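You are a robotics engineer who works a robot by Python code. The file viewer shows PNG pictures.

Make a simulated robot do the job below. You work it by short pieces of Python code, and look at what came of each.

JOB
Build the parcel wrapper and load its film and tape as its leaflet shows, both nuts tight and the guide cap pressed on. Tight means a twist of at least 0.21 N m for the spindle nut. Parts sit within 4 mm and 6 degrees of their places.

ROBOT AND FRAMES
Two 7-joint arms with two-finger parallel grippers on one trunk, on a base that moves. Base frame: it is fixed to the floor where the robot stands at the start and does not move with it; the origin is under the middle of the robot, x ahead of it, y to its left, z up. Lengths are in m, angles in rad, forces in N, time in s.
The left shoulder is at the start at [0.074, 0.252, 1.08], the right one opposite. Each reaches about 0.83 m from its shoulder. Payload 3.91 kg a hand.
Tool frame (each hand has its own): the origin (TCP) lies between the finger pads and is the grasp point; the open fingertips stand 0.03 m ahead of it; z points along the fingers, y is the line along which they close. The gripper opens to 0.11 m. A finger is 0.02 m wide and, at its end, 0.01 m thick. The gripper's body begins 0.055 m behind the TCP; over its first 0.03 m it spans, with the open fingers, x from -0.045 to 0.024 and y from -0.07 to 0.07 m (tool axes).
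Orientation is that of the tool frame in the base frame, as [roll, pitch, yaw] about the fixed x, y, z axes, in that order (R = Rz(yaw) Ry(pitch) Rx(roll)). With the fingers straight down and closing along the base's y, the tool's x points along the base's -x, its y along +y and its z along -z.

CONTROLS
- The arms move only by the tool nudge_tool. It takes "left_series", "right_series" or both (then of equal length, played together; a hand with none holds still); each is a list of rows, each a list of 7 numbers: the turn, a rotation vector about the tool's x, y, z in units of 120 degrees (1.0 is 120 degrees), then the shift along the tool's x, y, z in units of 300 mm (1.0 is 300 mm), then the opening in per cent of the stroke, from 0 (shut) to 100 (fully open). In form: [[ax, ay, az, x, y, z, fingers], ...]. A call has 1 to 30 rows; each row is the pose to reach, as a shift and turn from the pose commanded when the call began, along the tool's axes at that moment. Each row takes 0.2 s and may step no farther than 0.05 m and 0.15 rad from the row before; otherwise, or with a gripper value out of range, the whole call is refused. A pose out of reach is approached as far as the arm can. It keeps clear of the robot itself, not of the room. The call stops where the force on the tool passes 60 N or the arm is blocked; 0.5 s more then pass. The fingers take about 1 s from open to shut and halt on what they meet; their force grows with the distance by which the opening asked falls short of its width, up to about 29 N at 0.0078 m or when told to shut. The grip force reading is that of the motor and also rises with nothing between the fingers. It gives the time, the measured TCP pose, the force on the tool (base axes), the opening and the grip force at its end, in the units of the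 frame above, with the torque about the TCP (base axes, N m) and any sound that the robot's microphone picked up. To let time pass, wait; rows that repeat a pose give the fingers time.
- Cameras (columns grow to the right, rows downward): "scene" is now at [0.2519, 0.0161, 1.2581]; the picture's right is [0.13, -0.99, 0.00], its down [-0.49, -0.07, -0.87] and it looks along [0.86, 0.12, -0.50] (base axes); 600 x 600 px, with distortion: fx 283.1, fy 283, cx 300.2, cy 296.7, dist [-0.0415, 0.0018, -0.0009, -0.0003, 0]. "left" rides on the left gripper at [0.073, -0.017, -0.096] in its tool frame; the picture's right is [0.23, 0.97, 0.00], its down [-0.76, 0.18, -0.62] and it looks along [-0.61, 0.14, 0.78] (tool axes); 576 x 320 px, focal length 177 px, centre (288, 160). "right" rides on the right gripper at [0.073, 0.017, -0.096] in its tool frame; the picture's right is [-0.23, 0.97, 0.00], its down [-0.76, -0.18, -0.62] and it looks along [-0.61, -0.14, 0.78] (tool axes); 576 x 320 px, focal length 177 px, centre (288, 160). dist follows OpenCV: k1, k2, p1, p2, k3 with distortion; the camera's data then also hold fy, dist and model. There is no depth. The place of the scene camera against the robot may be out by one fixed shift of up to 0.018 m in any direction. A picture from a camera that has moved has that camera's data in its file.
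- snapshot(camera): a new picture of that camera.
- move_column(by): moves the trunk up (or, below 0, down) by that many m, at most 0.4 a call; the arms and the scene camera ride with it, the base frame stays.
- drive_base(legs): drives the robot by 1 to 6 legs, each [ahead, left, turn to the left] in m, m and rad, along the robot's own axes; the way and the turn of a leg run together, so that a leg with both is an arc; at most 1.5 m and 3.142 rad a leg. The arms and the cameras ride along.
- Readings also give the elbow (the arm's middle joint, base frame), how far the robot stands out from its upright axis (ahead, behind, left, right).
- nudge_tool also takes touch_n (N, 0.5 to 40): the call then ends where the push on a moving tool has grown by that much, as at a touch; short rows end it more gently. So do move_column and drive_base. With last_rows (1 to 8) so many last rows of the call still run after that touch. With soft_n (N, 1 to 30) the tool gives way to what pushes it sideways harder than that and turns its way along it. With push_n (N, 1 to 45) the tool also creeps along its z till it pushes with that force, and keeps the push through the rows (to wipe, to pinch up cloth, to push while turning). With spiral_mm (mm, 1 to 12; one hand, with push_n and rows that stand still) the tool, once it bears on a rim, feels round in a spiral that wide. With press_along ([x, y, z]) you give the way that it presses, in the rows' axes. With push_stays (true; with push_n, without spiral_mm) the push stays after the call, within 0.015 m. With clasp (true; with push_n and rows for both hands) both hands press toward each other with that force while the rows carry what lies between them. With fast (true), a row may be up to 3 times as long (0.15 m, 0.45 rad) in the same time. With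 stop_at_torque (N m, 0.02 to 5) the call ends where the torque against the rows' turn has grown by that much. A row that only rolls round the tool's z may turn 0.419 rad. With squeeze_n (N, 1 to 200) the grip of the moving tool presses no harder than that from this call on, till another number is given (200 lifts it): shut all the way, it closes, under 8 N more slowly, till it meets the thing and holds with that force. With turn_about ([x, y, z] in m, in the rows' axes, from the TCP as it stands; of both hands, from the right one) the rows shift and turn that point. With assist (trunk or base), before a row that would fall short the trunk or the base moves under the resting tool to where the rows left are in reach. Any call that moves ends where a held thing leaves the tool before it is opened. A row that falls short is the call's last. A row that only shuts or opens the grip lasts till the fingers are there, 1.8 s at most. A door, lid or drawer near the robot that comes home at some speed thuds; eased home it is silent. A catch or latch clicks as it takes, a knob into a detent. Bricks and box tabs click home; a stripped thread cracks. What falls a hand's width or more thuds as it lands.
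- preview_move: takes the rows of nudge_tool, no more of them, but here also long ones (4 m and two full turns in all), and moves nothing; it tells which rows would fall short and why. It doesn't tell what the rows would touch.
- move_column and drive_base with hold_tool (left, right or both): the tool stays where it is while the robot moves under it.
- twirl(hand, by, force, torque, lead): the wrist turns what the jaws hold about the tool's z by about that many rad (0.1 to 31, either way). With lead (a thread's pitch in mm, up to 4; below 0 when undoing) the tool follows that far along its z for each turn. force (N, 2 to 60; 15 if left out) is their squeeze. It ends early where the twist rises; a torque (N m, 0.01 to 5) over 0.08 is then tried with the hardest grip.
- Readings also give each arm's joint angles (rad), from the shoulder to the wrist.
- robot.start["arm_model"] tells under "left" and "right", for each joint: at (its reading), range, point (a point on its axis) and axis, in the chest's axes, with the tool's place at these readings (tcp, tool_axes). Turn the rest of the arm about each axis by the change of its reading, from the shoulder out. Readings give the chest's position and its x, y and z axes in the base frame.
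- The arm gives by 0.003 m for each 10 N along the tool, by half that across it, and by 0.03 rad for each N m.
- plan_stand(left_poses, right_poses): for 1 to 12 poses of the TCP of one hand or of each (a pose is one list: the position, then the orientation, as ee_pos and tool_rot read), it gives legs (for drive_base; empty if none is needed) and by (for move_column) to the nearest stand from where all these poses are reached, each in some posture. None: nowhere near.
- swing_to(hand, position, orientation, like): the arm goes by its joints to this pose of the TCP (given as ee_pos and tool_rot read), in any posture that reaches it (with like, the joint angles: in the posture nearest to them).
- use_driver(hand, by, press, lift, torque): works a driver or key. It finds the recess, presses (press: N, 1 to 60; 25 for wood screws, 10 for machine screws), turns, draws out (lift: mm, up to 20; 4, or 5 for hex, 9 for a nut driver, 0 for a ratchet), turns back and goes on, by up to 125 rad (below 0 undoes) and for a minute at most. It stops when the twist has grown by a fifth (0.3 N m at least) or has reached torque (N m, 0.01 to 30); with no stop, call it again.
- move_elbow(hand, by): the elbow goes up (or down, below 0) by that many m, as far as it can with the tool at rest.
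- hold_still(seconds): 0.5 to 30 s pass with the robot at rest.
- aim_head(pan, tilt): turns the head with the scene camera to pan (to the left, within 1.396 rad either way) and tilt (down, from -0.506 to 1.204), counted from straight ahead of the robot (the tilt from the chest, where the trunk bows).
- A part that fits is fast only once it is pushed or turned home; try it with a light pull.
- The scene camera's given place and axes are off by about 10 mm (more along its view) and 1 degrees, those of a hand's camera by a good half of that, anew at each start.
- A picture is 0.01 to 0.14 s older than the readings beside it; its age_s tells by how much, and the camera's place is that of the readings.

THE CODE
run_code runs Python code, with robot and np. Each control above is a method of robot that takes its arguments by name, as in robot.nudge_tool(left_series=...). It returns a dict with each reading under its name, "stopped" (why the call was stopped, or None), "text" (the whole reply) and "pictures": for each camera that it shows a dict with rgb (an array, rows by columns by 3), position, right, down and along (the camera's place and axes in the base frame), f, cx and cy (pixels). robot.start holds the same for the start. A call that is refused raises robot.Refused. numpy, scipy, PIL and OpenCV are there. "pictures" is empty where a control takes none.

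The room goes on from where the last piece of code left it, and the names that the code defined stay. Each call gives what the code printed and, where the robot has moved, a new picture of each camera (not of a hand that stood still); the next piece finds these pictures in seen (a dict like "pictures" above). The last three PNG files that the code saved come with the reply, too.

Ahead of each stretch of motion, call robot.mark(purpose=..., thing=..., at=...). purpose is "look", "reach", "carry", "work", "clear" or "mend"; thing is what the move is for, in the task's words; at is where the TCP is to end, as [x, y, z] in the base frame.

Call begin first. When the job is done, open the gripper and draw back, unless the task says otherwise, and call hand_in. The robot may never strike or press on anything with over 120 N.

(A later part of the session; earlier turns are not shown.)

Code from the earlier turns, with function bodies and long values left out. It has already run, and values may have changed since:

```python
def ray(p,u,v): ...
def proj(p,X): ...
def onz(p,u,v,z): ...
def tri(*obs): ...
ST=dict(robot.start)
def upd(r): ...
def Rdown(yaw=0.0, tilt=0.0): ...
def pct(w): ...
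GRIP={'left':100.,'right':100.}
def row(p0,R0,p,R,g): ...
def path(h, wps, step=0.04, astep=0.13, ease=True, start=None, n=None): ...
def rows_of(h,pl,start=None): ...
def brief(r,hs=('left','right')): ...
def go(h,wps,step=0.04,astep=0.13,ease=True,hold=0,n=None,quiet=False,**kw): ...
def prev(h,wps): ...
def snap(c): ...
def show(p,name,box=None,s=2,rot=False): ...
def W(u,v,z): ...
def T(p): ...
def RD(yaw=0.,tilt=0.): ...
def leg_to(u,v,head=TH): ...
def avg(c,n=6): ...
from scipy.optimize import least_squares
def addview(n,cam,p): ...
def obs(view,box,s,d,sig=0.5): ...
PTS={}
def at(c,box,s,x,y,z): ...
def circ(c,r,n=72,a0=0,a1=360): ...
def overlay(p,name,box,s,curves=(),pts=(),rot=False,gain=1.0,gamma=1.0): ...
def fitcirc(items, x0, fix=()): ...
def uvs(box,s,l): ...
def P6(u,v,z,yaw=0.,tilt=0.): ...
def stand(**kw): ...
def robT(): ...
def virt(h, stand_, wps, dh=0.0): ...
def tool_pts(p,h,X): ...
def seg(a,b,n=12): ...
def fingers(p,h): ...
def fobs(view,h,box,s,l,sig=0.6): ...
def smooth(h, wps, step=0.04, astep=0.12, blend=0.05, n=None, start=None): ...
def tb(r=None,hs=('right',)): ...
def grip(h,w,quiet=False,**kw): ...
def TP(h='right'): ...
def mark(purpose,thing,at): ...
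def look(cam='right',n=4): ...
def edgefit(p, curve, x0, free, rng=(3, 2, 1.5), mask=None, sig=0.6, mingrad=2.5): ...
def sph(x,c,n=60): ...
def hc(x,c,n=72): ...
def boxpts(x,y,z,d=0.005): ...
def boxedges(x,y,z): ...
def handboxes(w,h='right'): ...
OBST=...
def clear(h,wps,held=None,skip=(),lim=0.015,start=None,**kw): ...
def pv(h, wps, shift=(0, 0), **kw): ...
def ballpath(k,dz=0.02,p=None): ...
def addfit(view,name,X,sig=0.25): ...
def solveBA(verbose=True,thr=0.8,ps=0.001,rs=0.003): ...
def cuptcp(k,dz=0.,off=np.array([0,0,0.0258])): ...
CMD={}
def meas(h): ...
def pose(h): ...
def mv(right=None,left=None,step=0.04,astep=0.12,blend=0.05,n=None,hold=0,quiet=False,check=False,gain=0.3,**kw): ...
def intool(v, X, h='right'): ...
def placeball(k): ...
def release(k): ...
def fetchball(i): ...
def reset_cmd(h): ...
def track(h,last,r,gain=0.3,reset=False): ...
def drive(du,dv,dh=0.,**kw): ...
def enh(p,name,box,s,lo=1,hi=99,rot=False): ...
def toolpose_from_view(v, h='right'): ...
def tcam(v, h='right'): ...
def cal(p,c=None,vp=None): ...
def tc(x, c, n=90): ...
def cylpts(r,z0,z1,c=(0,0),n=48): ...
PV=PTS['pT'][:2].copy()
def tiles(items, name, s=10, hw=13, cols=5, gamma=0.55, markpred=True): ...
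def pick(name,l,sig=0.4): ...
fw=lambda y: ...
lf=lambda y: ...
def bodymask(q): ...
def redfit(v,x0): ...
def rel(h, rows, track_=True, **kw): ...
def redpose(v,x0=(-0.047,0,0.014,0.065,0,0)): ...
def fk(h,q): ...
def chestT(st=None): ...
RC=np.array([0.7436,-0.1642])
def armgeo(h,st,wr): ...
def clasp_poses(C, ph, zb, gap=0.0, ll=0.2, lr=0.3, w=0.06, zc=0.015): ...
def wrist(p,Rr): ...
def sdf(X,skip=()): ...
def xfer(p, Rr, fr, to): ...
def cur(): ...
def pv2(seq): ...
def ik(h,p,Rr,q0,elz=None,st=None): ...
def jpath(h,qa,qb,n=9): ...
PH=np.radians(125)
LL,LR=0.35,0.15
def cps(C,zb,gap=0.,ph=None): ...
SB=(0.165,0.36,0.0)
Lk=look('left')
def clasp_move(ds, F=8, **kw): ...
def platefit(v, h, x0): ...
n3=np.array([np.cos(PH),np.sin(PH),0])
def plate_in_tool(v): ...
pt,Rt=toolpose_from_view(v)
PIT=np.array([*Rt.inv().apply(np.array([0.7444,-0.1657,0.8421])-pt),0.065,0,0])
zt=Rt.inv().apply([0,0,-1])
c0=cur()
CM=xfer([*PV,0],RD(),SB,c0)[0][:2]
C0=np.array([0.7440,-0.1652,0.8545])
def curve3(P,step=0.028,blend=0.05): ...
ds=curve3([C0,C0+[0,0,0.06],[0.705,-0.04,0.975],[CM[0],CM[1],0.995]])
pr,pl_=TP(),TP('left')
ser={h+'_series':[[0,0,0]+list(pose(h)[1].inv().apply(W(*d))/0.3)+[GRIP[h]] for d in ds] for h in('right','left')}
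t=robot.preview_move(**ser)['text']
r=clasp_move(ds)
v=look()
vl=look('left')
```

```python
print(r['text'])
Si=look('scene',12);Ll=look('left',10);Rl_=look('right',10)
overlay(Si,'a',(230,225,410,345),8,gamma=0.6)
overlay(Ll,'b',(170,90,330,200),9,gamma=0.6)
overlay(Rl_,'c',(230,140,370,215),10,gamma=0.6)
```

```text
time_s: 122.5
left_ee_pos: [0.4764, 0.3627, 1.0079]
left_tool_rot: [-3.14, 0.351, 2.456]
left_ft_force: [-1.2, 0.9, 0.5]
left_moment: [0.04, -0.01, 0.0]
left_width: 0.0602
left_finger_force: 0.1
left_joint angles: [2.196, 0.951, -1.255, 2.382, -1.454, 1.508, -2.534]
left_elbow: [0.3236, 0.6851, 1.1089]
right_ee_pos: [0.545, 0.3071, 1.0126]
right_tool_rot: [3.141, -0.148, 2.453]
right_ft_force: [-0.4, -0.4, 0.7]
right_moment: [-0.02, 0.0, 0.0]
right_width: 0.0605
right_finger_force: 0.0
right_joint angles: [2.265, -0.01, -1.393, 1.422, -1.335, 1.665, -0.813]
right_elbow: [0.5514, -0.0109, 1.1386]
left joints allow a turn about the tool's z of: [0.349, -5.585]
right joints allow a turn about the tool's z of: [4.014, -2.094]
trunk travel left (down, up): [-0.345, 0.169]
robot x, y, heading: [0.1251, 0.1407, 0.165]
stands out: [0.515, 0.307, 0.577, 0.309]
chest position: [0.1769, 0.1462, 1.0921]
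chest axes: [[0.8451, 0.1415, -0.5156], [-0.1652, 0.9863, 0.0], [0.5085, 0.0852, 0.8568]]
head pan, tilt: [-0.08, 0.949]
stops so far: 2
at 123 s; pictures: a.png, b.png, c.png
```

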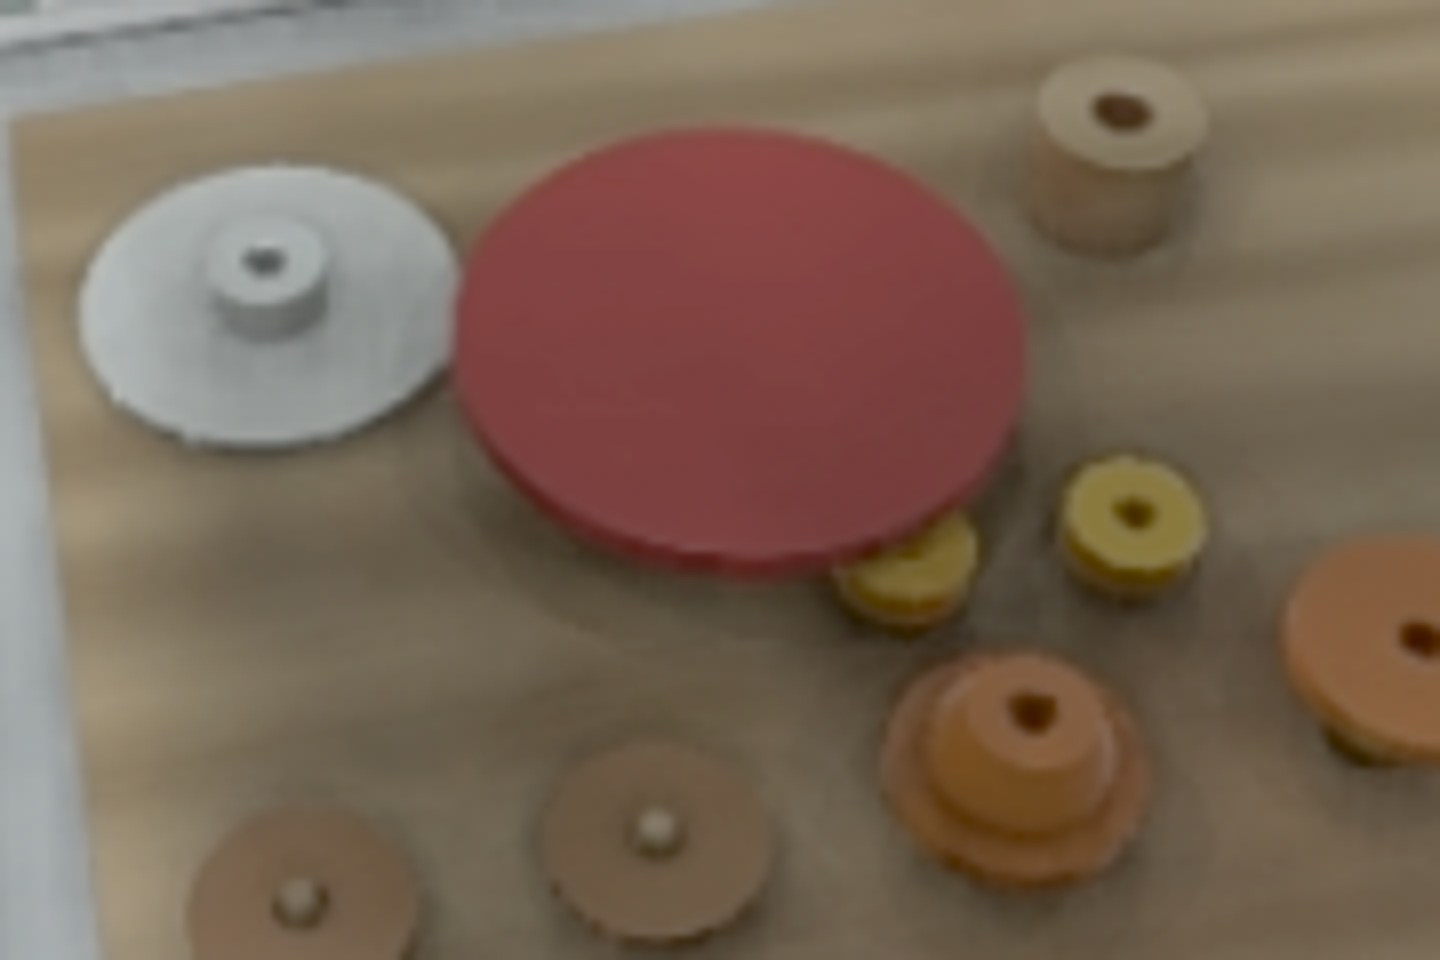

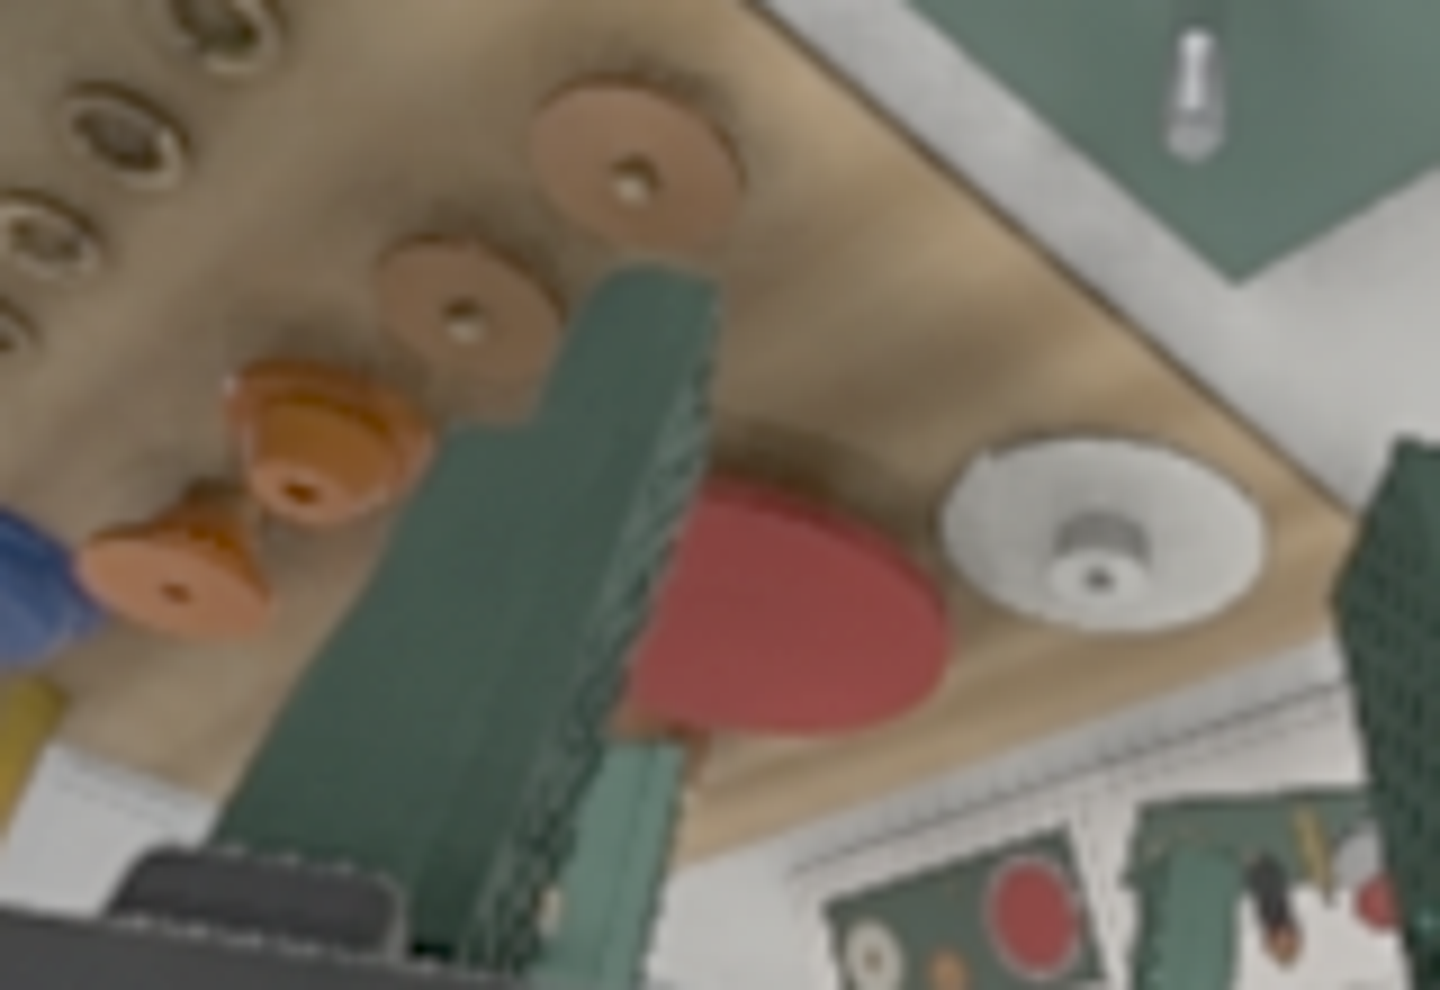

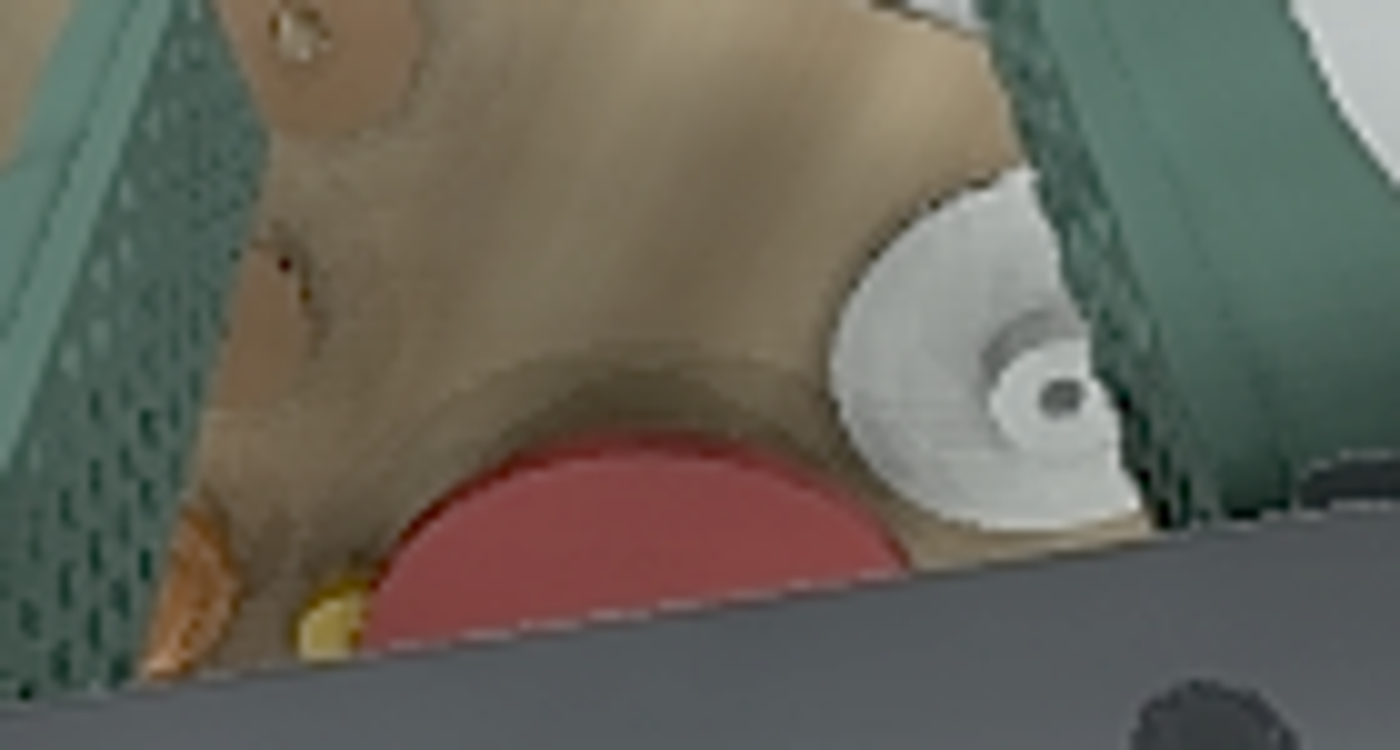

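```python
obs(Si['name'],(230,225),8,dict(w1=(298,897),w2=(657,826),cA=(1033,711),cB=(1420,638),n2=(1134,512)),0.4)
obs(Ll['name'],(170,90),9,dict(w1=(632,186),w2=(463,325),cA=(301,491),cB=(174,592),tT=(1194,140),BR=(1237,285)),0.4)
obs(Rl_['name'],(230,140),10,dict(w1=(297,37)),0.5)
obs(Si['name'],(230,225),8,dict(wh2=(263,261)));obs(Ll['name'],(170,90),9,dict(wh2=(1099,579)));obs(Rl_['name'],(230,140),10,dict(wh2=(1062,397)))
tiles([(Si['name'],k) for k in('bl','yT','tT','FR','BR','fT','tFL')]+[(Rl_['name'],k) for k in('FR','BR','tT','tFL')]+[(Ll['name'],k) for k in('FR','fT','tFL')],'a',hw=12)
solveBA(verbose=('wh2','wh'))
def fittc(items,x0,free):
    cs=[(cal(v),np.array(uv,float)) for v,uv in items];x0=np.array(x0,float)
    def f(y):
        x=x0.copy();x[free]=y;out=[]
        for c,uv in cs:
            q=proj(c,tc(x,c,1441));t=np.gradient(q,axis=0);t/=np.linalg.norm(t,axis=1)[:,None]
            for w in uv:
                i=np.argmin(((q-w)**2).sum(1));out.append(t[i,0]*(w-q[i])[1]-t[i,1]*(w-q[i])[0])
        return np.array(out)
    s=least_squares(f,x0[free],x_scale=[0.001 if i<4 else 0.02 for i in free],loss='soft_l1',f_scale=0.4);x=x0.copy();x[free]=s.x;return x,float(np.sqrt((s.fun**2).mean()))
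it=[(Si,uvs((230,225),8,[(455,320),(480,235),(570,160),(720,124),(860,148),(975,230),(1027,340),(1000,440),(920,512),(760,553),(620,530),(505,450)])),
 (Ll,uvs((170,90),9,[(720,500),(820,520),(900,570),(945,640),(915,710),(810,738),(700,730),(640,712)])),(Rl_,uvs((230,140),10,[(362,630),(410,540),(520,470),(650,447),(780,472),(880,535)]))]
print(fittc(it,[0.70,-0.06,0.83,0.065,0,0],[0,1,2,4,5]));print(fittc(it,[0.70,-0.06,0.83,0.065,0,0],[0,1,2]))
c=cal(Lk);print('cap',fitcirc([(Lk,uvs((130,0),4,[(713,345),(730,310),(770,298),(810,312),(824,345),(808,380),(768,392),(728,378)])),('R41',uvs((110,20),4.1,[(1000,105),(1012,62),(1050,44),(1082,60),(1088,92),(1070,130),(1035,144),(1008,133)]))],[0.683,-0.061,0.818,0.007]))
print('stand',fitcirc([(Si,uvs((230,225),8,[(1038,105),(1065,68),(1120,56),(1180,75),(1208,120),(1180,158),(1120,168),(1060,148)]))],[0.7436,-0.1642,0.835,0.02],fix=(2,)))
```

```text
scene [ 0.0071 -0.0003 -0.0001  0.0101  0.019   0.0186 -0.0043 -0.0054 -0.0069] [0.006  0.0044 0.0048 0.0032 0.0024 0.0022 0.0044 0.006  0.0048]
left [ 0.0018 -0.0042 -0.0003 -0.0006  0.0001 -0.0095 -0.0023] [0.0004 0.0005 0.0007 0.0024 0.0018 0.0016 0.0028]
right [ 0.0001 -0.0002  0.0021  0.0107 -0.0046  0.001  -0.0028] [0.0003 0.0004 0.0007 0.0023 0.0015 0.0013 0.0028]
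wh [0.7468 0.0375 0.8229] [0.0008 0.0005 0.0008]
wh2 [0.7476 0.0435 0.8237] [0.0018 0.0011 0.002 ]
rms px 0.22612369761186074 cost 87.81735803216765
finger res [-0.1 -0.1  0.5  1.5 -0.3 -0.3 -0.1  0.9 -0.1  0.3  0.2 -1.7 -0.3 -0.4 -0.8  1.5  0.9 -1.   1.2  0.7 -0.5 -0.5]
  big ('L1', 'n2') [-0.8534  0.2158]
(array([ 0.7001, -0.0583,  0.8296,  0.065 , -0.0173,  0.0023]), 0.34644619620478273)
(array([ 0.7003, -0.0583,  0.8292,  0.065 ,  0.    ,  0.    ]), 0.3837474459105022)
cap (array([ 0.6813, -0.0623,  0.8206,  0.0078]), 0.6345535668999925)
stand (array([ 0.7428, -0.165 ,  0.835 ,  0.0202]), 0.2322308630044795)
at 123 s; pictures: a.png
```

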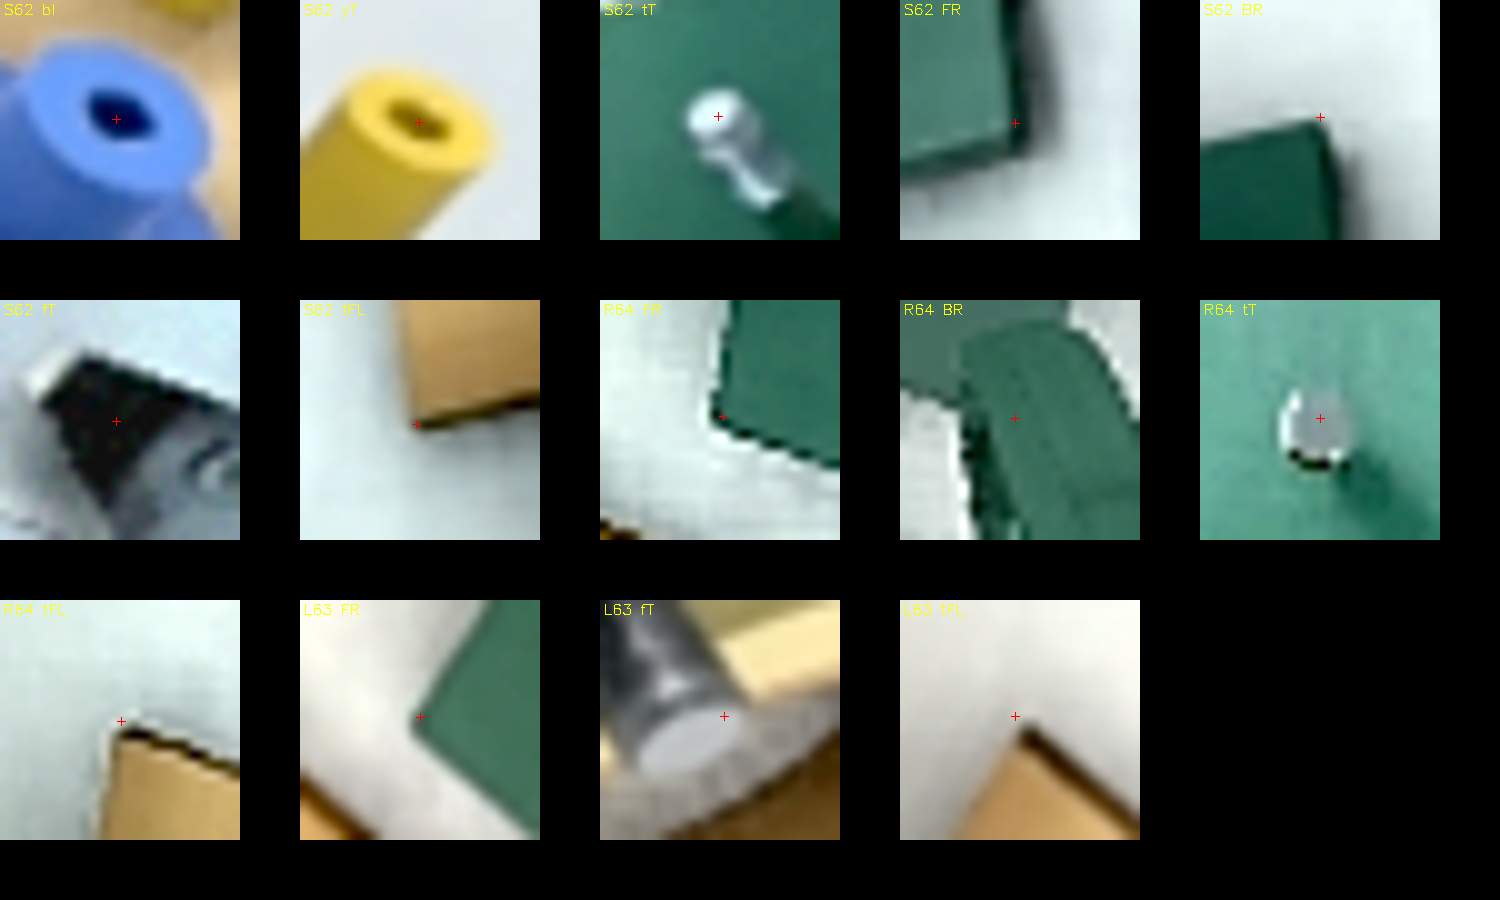

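```python
pick('a',[(120,116),(420,122),(717,115),(1018,140),(1319,120),(716,420),(1318,424),(412,724),(690,738)],0.45)
solveBA(verbose=('wh2',))
xr=fittc(it,[0.70,-0.06,0.83,0.065,0,0],[0,1,2,4,5]);print(xr)
RC2=xr[0][:2].copy();ZB=xr[0][2]-0.008
del OBST['red'];OBST['red']=(*RC2,0.065,0.8,0.83);OBST['stand']=(0.743,-0.165,0.021,0.8,0.836);OBST['white']=(0.7476,0.0435,0.046,0.8,0.808);OBST['white2']=(0.7476,0.0435,0.016,0.8,0.824)
OBST['n1']=(0.6393,-0.0808,0.016,0.8,0.821);OBST['n2']=(0.6368,-0.1307,0.016,0.8,0.821)
LL,LR=0.3,0.25
def cps(C,zb,gap=0.,ph=None): return clasp_poses(C,PH if ph is None else ph,zb,gap,LL,LR,zc=0.0195)[0],clasp_poses(C,PH if ph is None else ph,zb,gap,LL,LR,zc=0.0185)[1]
a=cps([0.59,0.17],0.995,0.008);b=cps(RC2+[-0.01,0.02],0.93,0.01);c_=cps(RC2,ZB+0.03,0.008);d_=cps(RC2,ZB,0.003)
for h,i in(('left',0),('right',1)): clear(h,[a[i],b[i],c_[i],d_[i]],lim=0.02)
for q in(a,b,c_): print(armgeo('right',cur(),wrist(*q[1]))[1])
mark('mend','dropped red platter',d_[1][0])
mv(left=[a[0],b[0],c_[0]],right=[a[1],b[1],c_[1]],check=True,step=0.035)
Rm=look();Lm=look('left');print(ST['stands out'])
for v in(Rm,Lm): print(v['name'],edgefit(v,hc,[*RC2,ZB+0.008,0.065],[0,1,2],rng=(4,2,1.5),mask=(bodymask if v is Rm else None))[:3])
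overlay(Rm,'a',(100,0,480,220),3.5,curves=[circ([*RC2,ZB+0.008],0.065,120)],gamma=0.6)
overlay(Lm,'b',(100,0,480,220),3.5,curves=[circ([*RC2,ZB+0.008],0.065,120)],pts=[PTS[k] for k in('w1','w2','cA','cB','n1','n2','wh2')],gamma=0.5)
```

```text
scene [ 0.0062 -0.0008 -0.0004  0.0103  0.0192  0.019  -0.0044 -0.0062 -0.0076] [0.0059 0.0042 0.0048 0.0031 0.0023 0.0021 0.0042 0.0059 0.0048]
left [ 0.0018 -0.0042 -0.0005 -0.0007  0.0001 -0.0093 -0.0016] [0.0004 0.0005 0.0007 0.0024 0.0018 0.0016 0.0027]
right [ 0.0001 -0.0002  0.0022  0.0107 -0.0046  0.001  -0.0029] [0.0003 0.0004 0.0007 0.0023 0.0015 0.0013 0.0028]
wh2 [0.7483 0.0433 0.8236] [0.0017 0.0011 0.0019]
rms px 0.23588210415583322 cost 95.38046969989874
finger res [-0.2 -0.1  0.5  1.5 -0.3 -0.3 -0.1  0.9 -0.   0.4  0.2 -1.6 -0.4 -0.4 -0.9  1.5  0.9 -1.   1.2  0.7 -0.5 -0.5]
  big ('L1', 'n2') [-0.8784  0.2294]
  big ('S1', 'tFL') [-0.3541  0.8255]
  big ('S62', 'FR') [-0.1944 -1.2762]
(array([ 0.7006, -0.0585,  0.8296,  0.065 , -0.0175,  0.0018]), 0.352141189948557)
clearance {'red': (-0.0001, 'tip-1', array([0.657, 0.004, 0.837])), 'white': (0.0115, 'tip1', array([0.657, 0.004, 0.837])), 'table': (0.0026, 'tip-1', array([0.657, 0.004, 0.837]))}
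clearance {'red': (0.0001, 'tip-1', array([ 0.744, -0.12 ,  0.837])), 'stand': (0.0048, 'fing-1', array([ 0.744, -0.12 ,  0.837])), 'table': (0.0025, 'tip1', array([ 0.744, -0.12 ,  0.837]))}
[ 0.5296 -0.2074  1.1416]
[ 0.5026 -0.3059  1.107 ]
[ 0.5019 -0.3086  1.0658]
t=125.3 stop=None
 right T[ 0.7467 -0.124   0.8671] rv[ 0.119  0.23  -0.955] F[-0.4  1.1  0.2] M[ 0.02 -0.02  0.02] w 0.0605 ff 0.0 elbow[ 0.5  -0.31  1.04] q7 -1.6
 left T[0.6536 0.0085 0.8663] rv[-0.143 -0.274 -0.955] F[-1.2  1.1 -0.2] M[-0.02  0.03 -0.01] w 0.0602 ff 0.0 elbow[0.58 0.36 1.05] q7 -2.543
[0.702, 0.307, 0.361, 0.437]
R65 (array([ 0.6993, -0.059 ,  0.829 ,  0.065 ]), 0.11459830293429077, 43)
L66 (array([ 0.7005, -0.0608,  0.8302,  0.065 ]), 0.12659806874907978, 45)
at 125 s; pictures: scene, right, left, a.png, b.png
```

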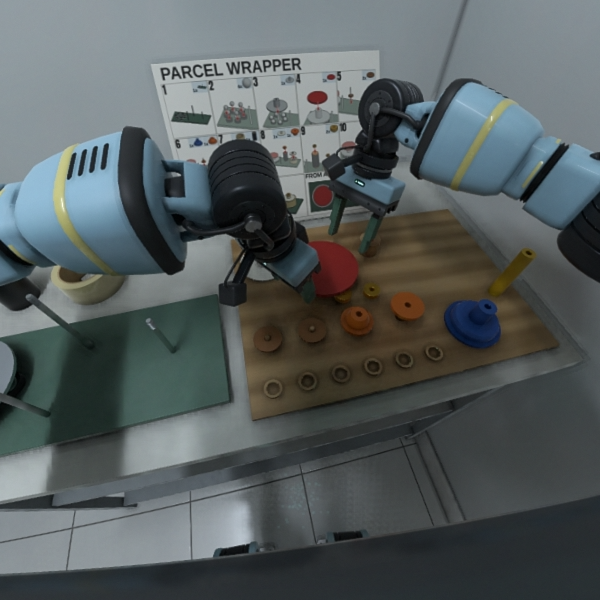

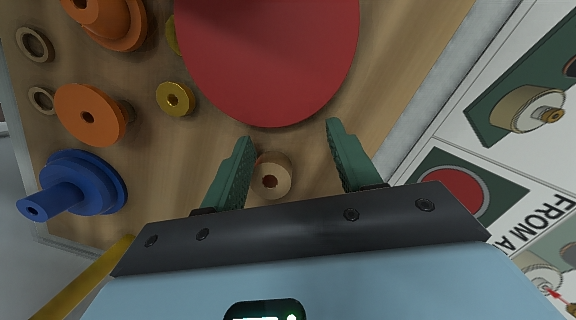

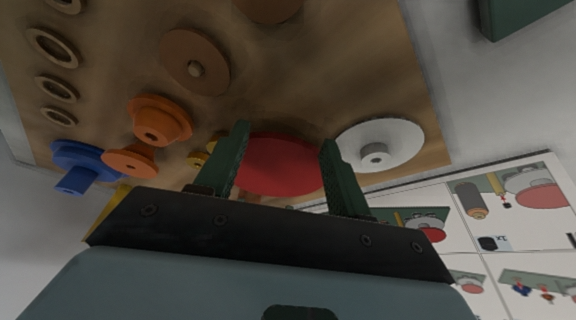

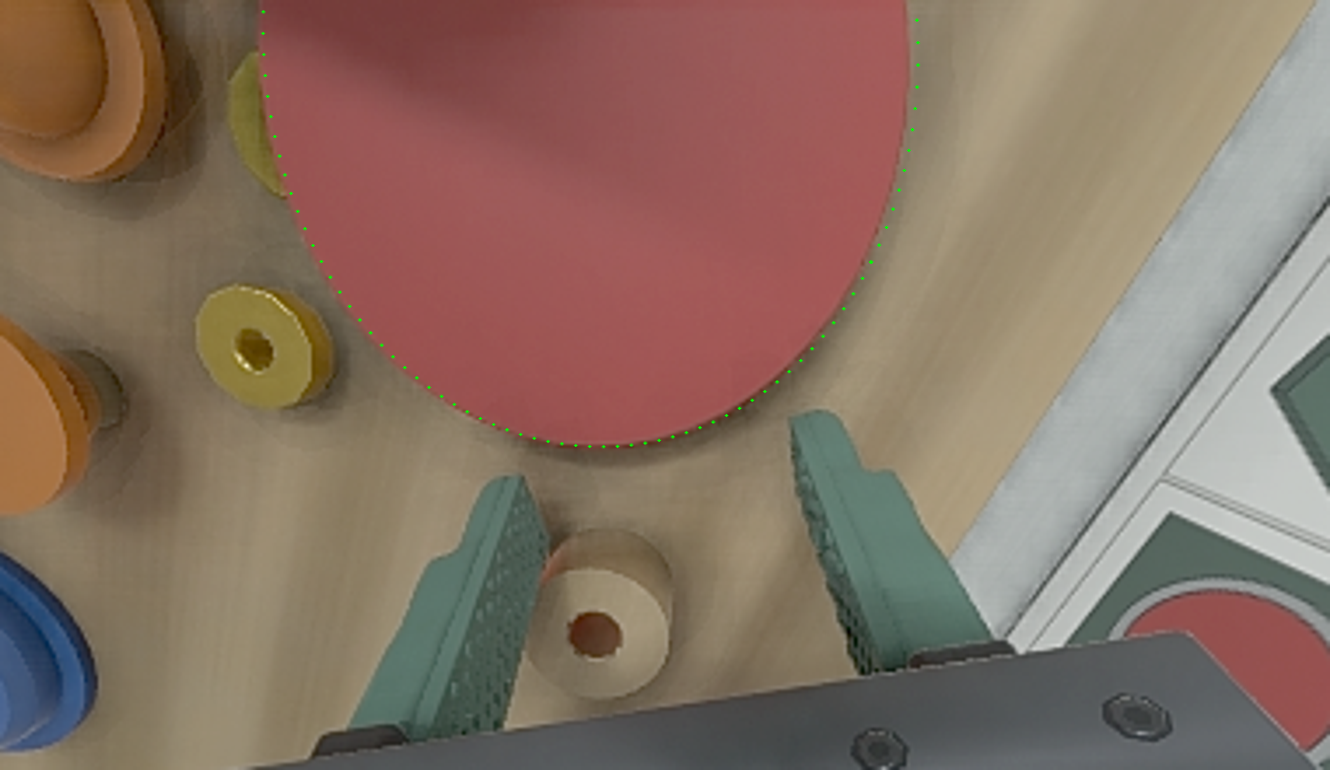

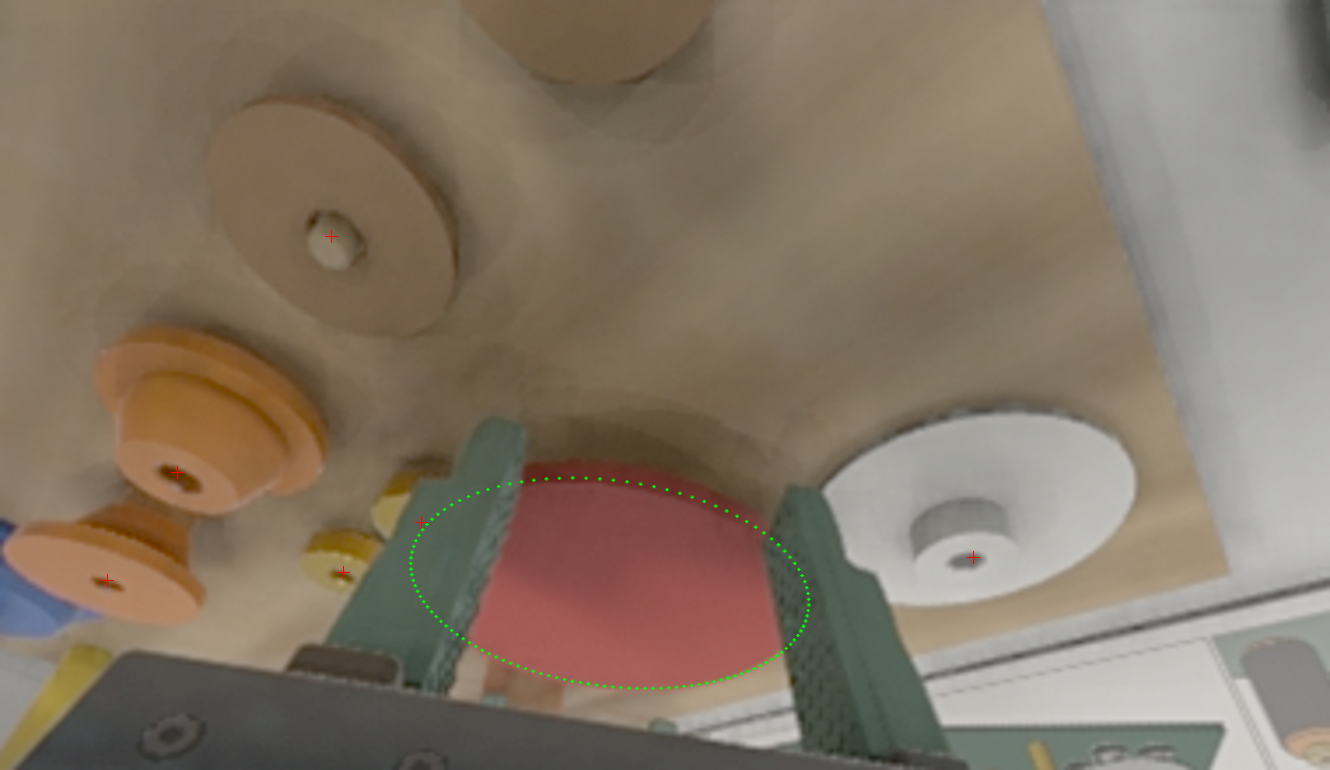

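```python
def hand_err(v,h,xp,gap,dz=0.):
    pt,Rt=toolpose_from_view(v,h);tg=cps(xp[:2],xp[2]-0.008+dz,gap)[0 if h=='left' else 1];return tg[0]-pt,tg[1]
xR=edgefit(Rm,hc,[*RC2,ZB+0.008,0.065],[0,1,2],rng=(4,2,1.5),mask=bodymask)[0];xL=edgefit(Lm,hc,[*RC2,ZB+0.008,0.065],[0,1,2],rng=(4,2,1.5))[0]
xR[2]=xL[2]=0.8295
w={}
for h,v,xp in(('left',Lm,xL),('right',Rm,xR)):
    e1,Rr=hand_err(v,h,xp,0.004,0.012);e2,_=hand_err(v,h,xp,0.002);w[h]=[(TP(h)+e1,Rr),(TP(h)+e2,Rr)];print(h,e2)
r=mv(left=w['left'],right=w['right'],step=0.012,touch_n=4)
Rn=look();Ln=look('left')
xR=edgefit(Rn,hc,[*RC2,0.8295,0.065],[0,1],rng=(4,2,1.5),mask=lambda q:bodymask(q)&(q[:,1]<125));print(xR[:3])
mL=lambda q:(q[:,0]>250)&(q[:,0]<315)&(q[:,1]<190)
xL=edgefit(Ln,hc,[*RC2,0.8295,0.065],[0,1],rng=(2,1.5),mask=mL);print(xL[:3])
for h,v,xp in(('left',Ln,xL[0]),('right',Rn,xR[0])):
    e,_=hand_err(v,h,xp,0);print(h,'along n',e@n3,'t',e@[n3[1],-n3[0],0],'z',e[2])
overlay(Rn,'a',(130,40,450,220),4,curves=[circ(xR[0][:3],0.065,120)],gamma=0.6)
overlay(Ln,'b',(180,80,400,220),6,curves=[circ(xL[0][:3],0.065,120)],gamma=0.5)
```

```text
left [ 0.0037 -0.0073 -0.0293]
right [-0.0043  0.004  -0.0312]
t=127.3 stop=stopped in row 4 (left hand): the force on the tool changed by as much as was asked; the commanded pose now lies on the row's line, as far along as the tool got
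 right T[ 0.7427 -0.1193  0.8394] rv[ 0.118  0.227 -0.954] F[0.1 0.7 0.5] M[-0.   -0.01 -0.02] w 0.0605 ff 0.0 elbow[ 0.5  -0.3   1.03] q7 -1.597
 left T[0.6581 0.0018 0.8392] rv[-0.143 -0.274 -0.952] F[-0.5  0.8  0.7] M[ 0.07 -0.01  0.04] w 0.0602 ff 0.0 elbow[0.58 0.35 1.03] q7 -2.548
(array([ 0.6996, -0.0567,  0.8295,  0.065 ]), 0.2984018643170371, 23)
(array([ 0.7007, -0.0612,  0.8295,  0.065 ]), 0.09401383100160358, 10)
left along n -0.0031668741105266647 t -0.000903836480688341 z -0.0030646297494758556
right along n 0.002238730137588345 t -1.0325953169628928e-05 z -0.002380780653380987
at 127 s; pictures: scene, right, left, a.png, b.png
```

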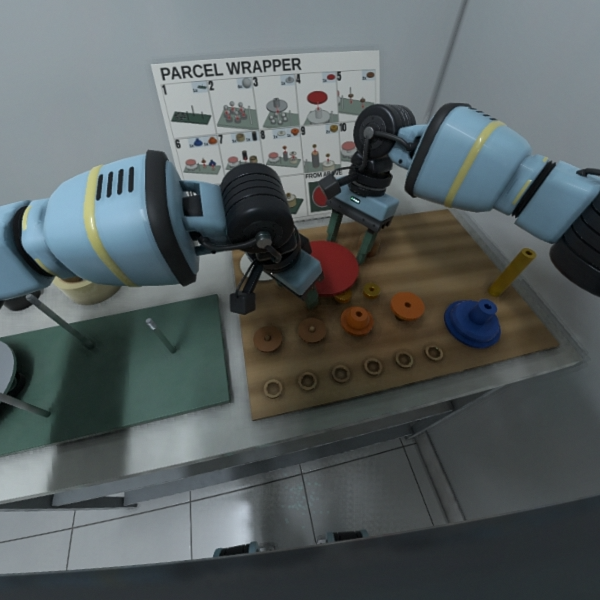

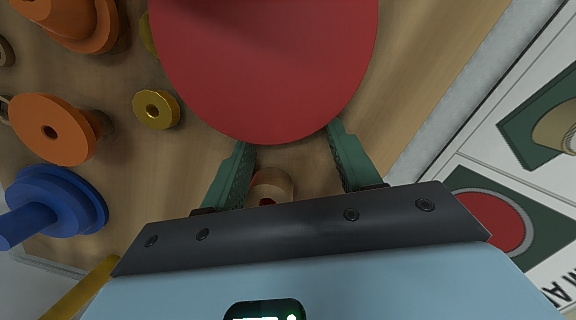

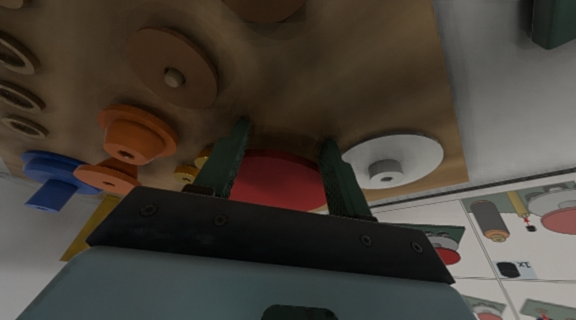

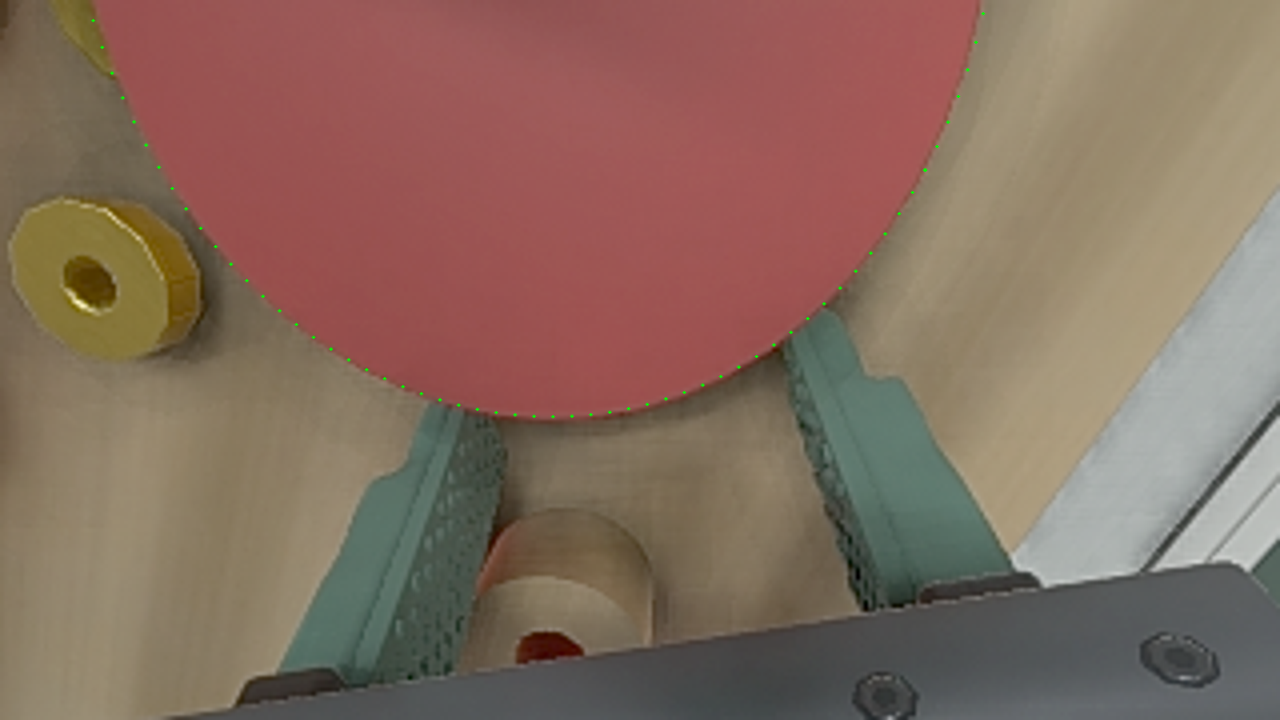

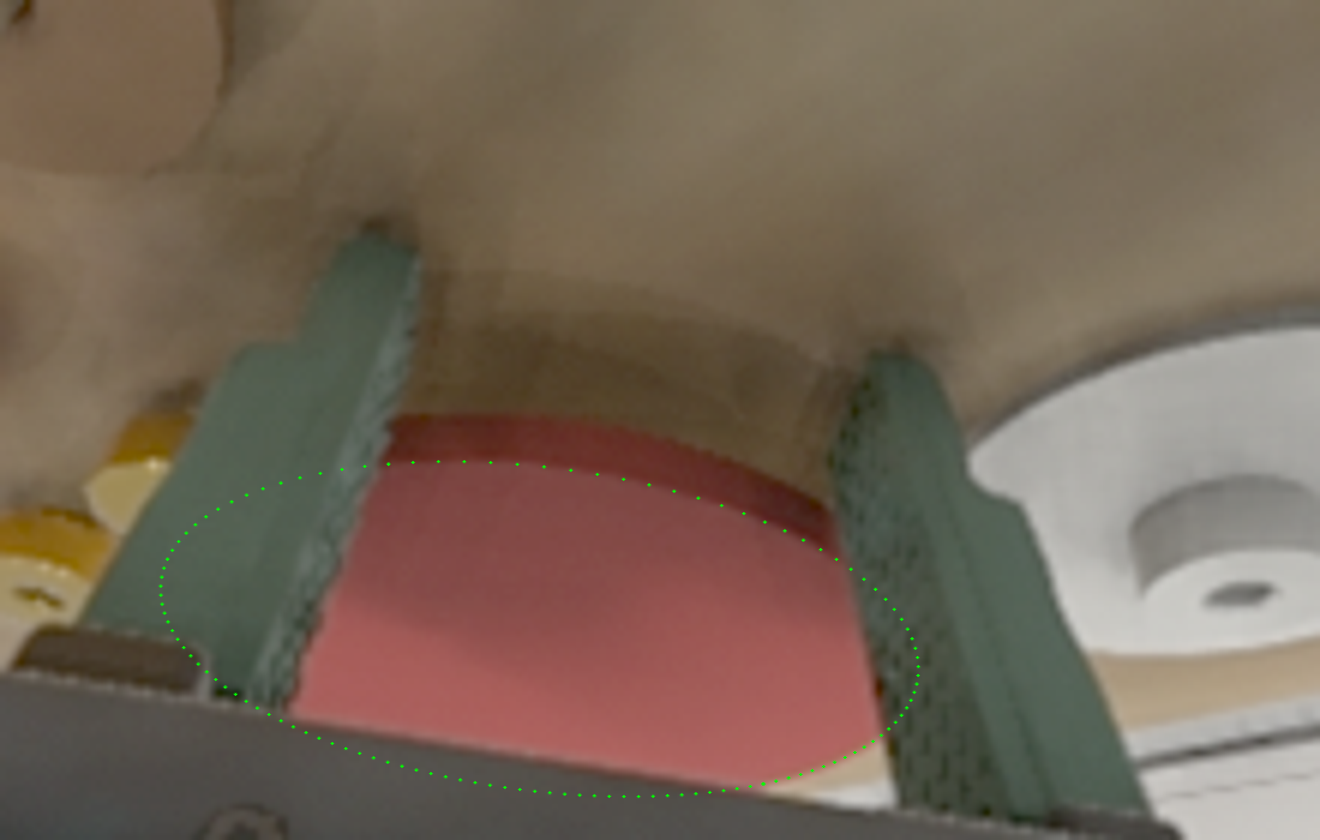

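```python
def both(dl,dr,quiet=False,**kw):
    ser={h+'_series':[[0,0,0]+list(pose(h)[1].inv().apply(W(*d))/0.3)+[GRIP[h]] for d in ds] for h,ds in(('left',dl),('right',dr))}
    last={h:(pose(h)[0]+W(*ds[-1]),pose(h)[1]) for h,ds in(('left',dl),('right',dr))}
    r=upd(robot.nudge_tool(**ser,**kw))
    for h in last:
        if r['stopped']: reset_cmd(h)
        else: CMD[h]=last[h]
    if not quiet: tb(r,('right','left'))
    fl,fr=[T(r.get(h+'_mean force',r[h+'_ft_force'])) for h in('left','right')]
    print('squeeze L,R',round(fl@n3,1),round(-fr@n3,1),'Fz',round(fl[2],1),round(fr[2],1),'span',np.linalg.norm(meas('left')[0]-meas('right')[0]).round(4));return r
mark('work','clasp red platter between both hands',TP())
fr_=np.array([0.3,0.55,0.7,0.85,1,1,1,1])
r=both([-n3*0.0065*f+[0,0,0.0006] for f in fr_],[n3*0.0058*f for f in fr_])
Ro=look();Lo=look('left');So=look('scene')
overlay(Ro,'a',(130,0,450,220),4,curves=[circ([*RC2,0.8295],0.065,120)],gamma=0.6)
overlay(Lo,'b',(180,80,400,220),6,curves=[circ([*RC2,0.8295],0.065,120)],gamma=0.5)
```

```text
t=129.0 stop=None
 right T[ 0.7394 -0.1146  0.8394] rv[ 0.118  0.227 -0.954] F[ 5.6 -7.7 -0.4] M[-0.12 -0.07  0.04] w 0.0606 ff 0.4 elbow[ 0.5  -0.31  1.03] q7 -1.581
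 left T[ 0.6618 -0.0035  0.8398] rv[-0.143 -0.274 -0.952] F[-6.1  7.5  1.1] M[ 0.13  0.12 -0.13] w 0.06 ff 0.3 elbow[0.58 0.35 1.03] q7 -2.562
 * left_mean force: [-8.06, 5.35, 0.01]
 * right_mean force: [7.99, -5.58, -0.36]
squeeze L,R 9.6 9.7 Fz 0.0 -0.4 span 0.1436
at 129 s; pictures: scene, a.png, b.png
```

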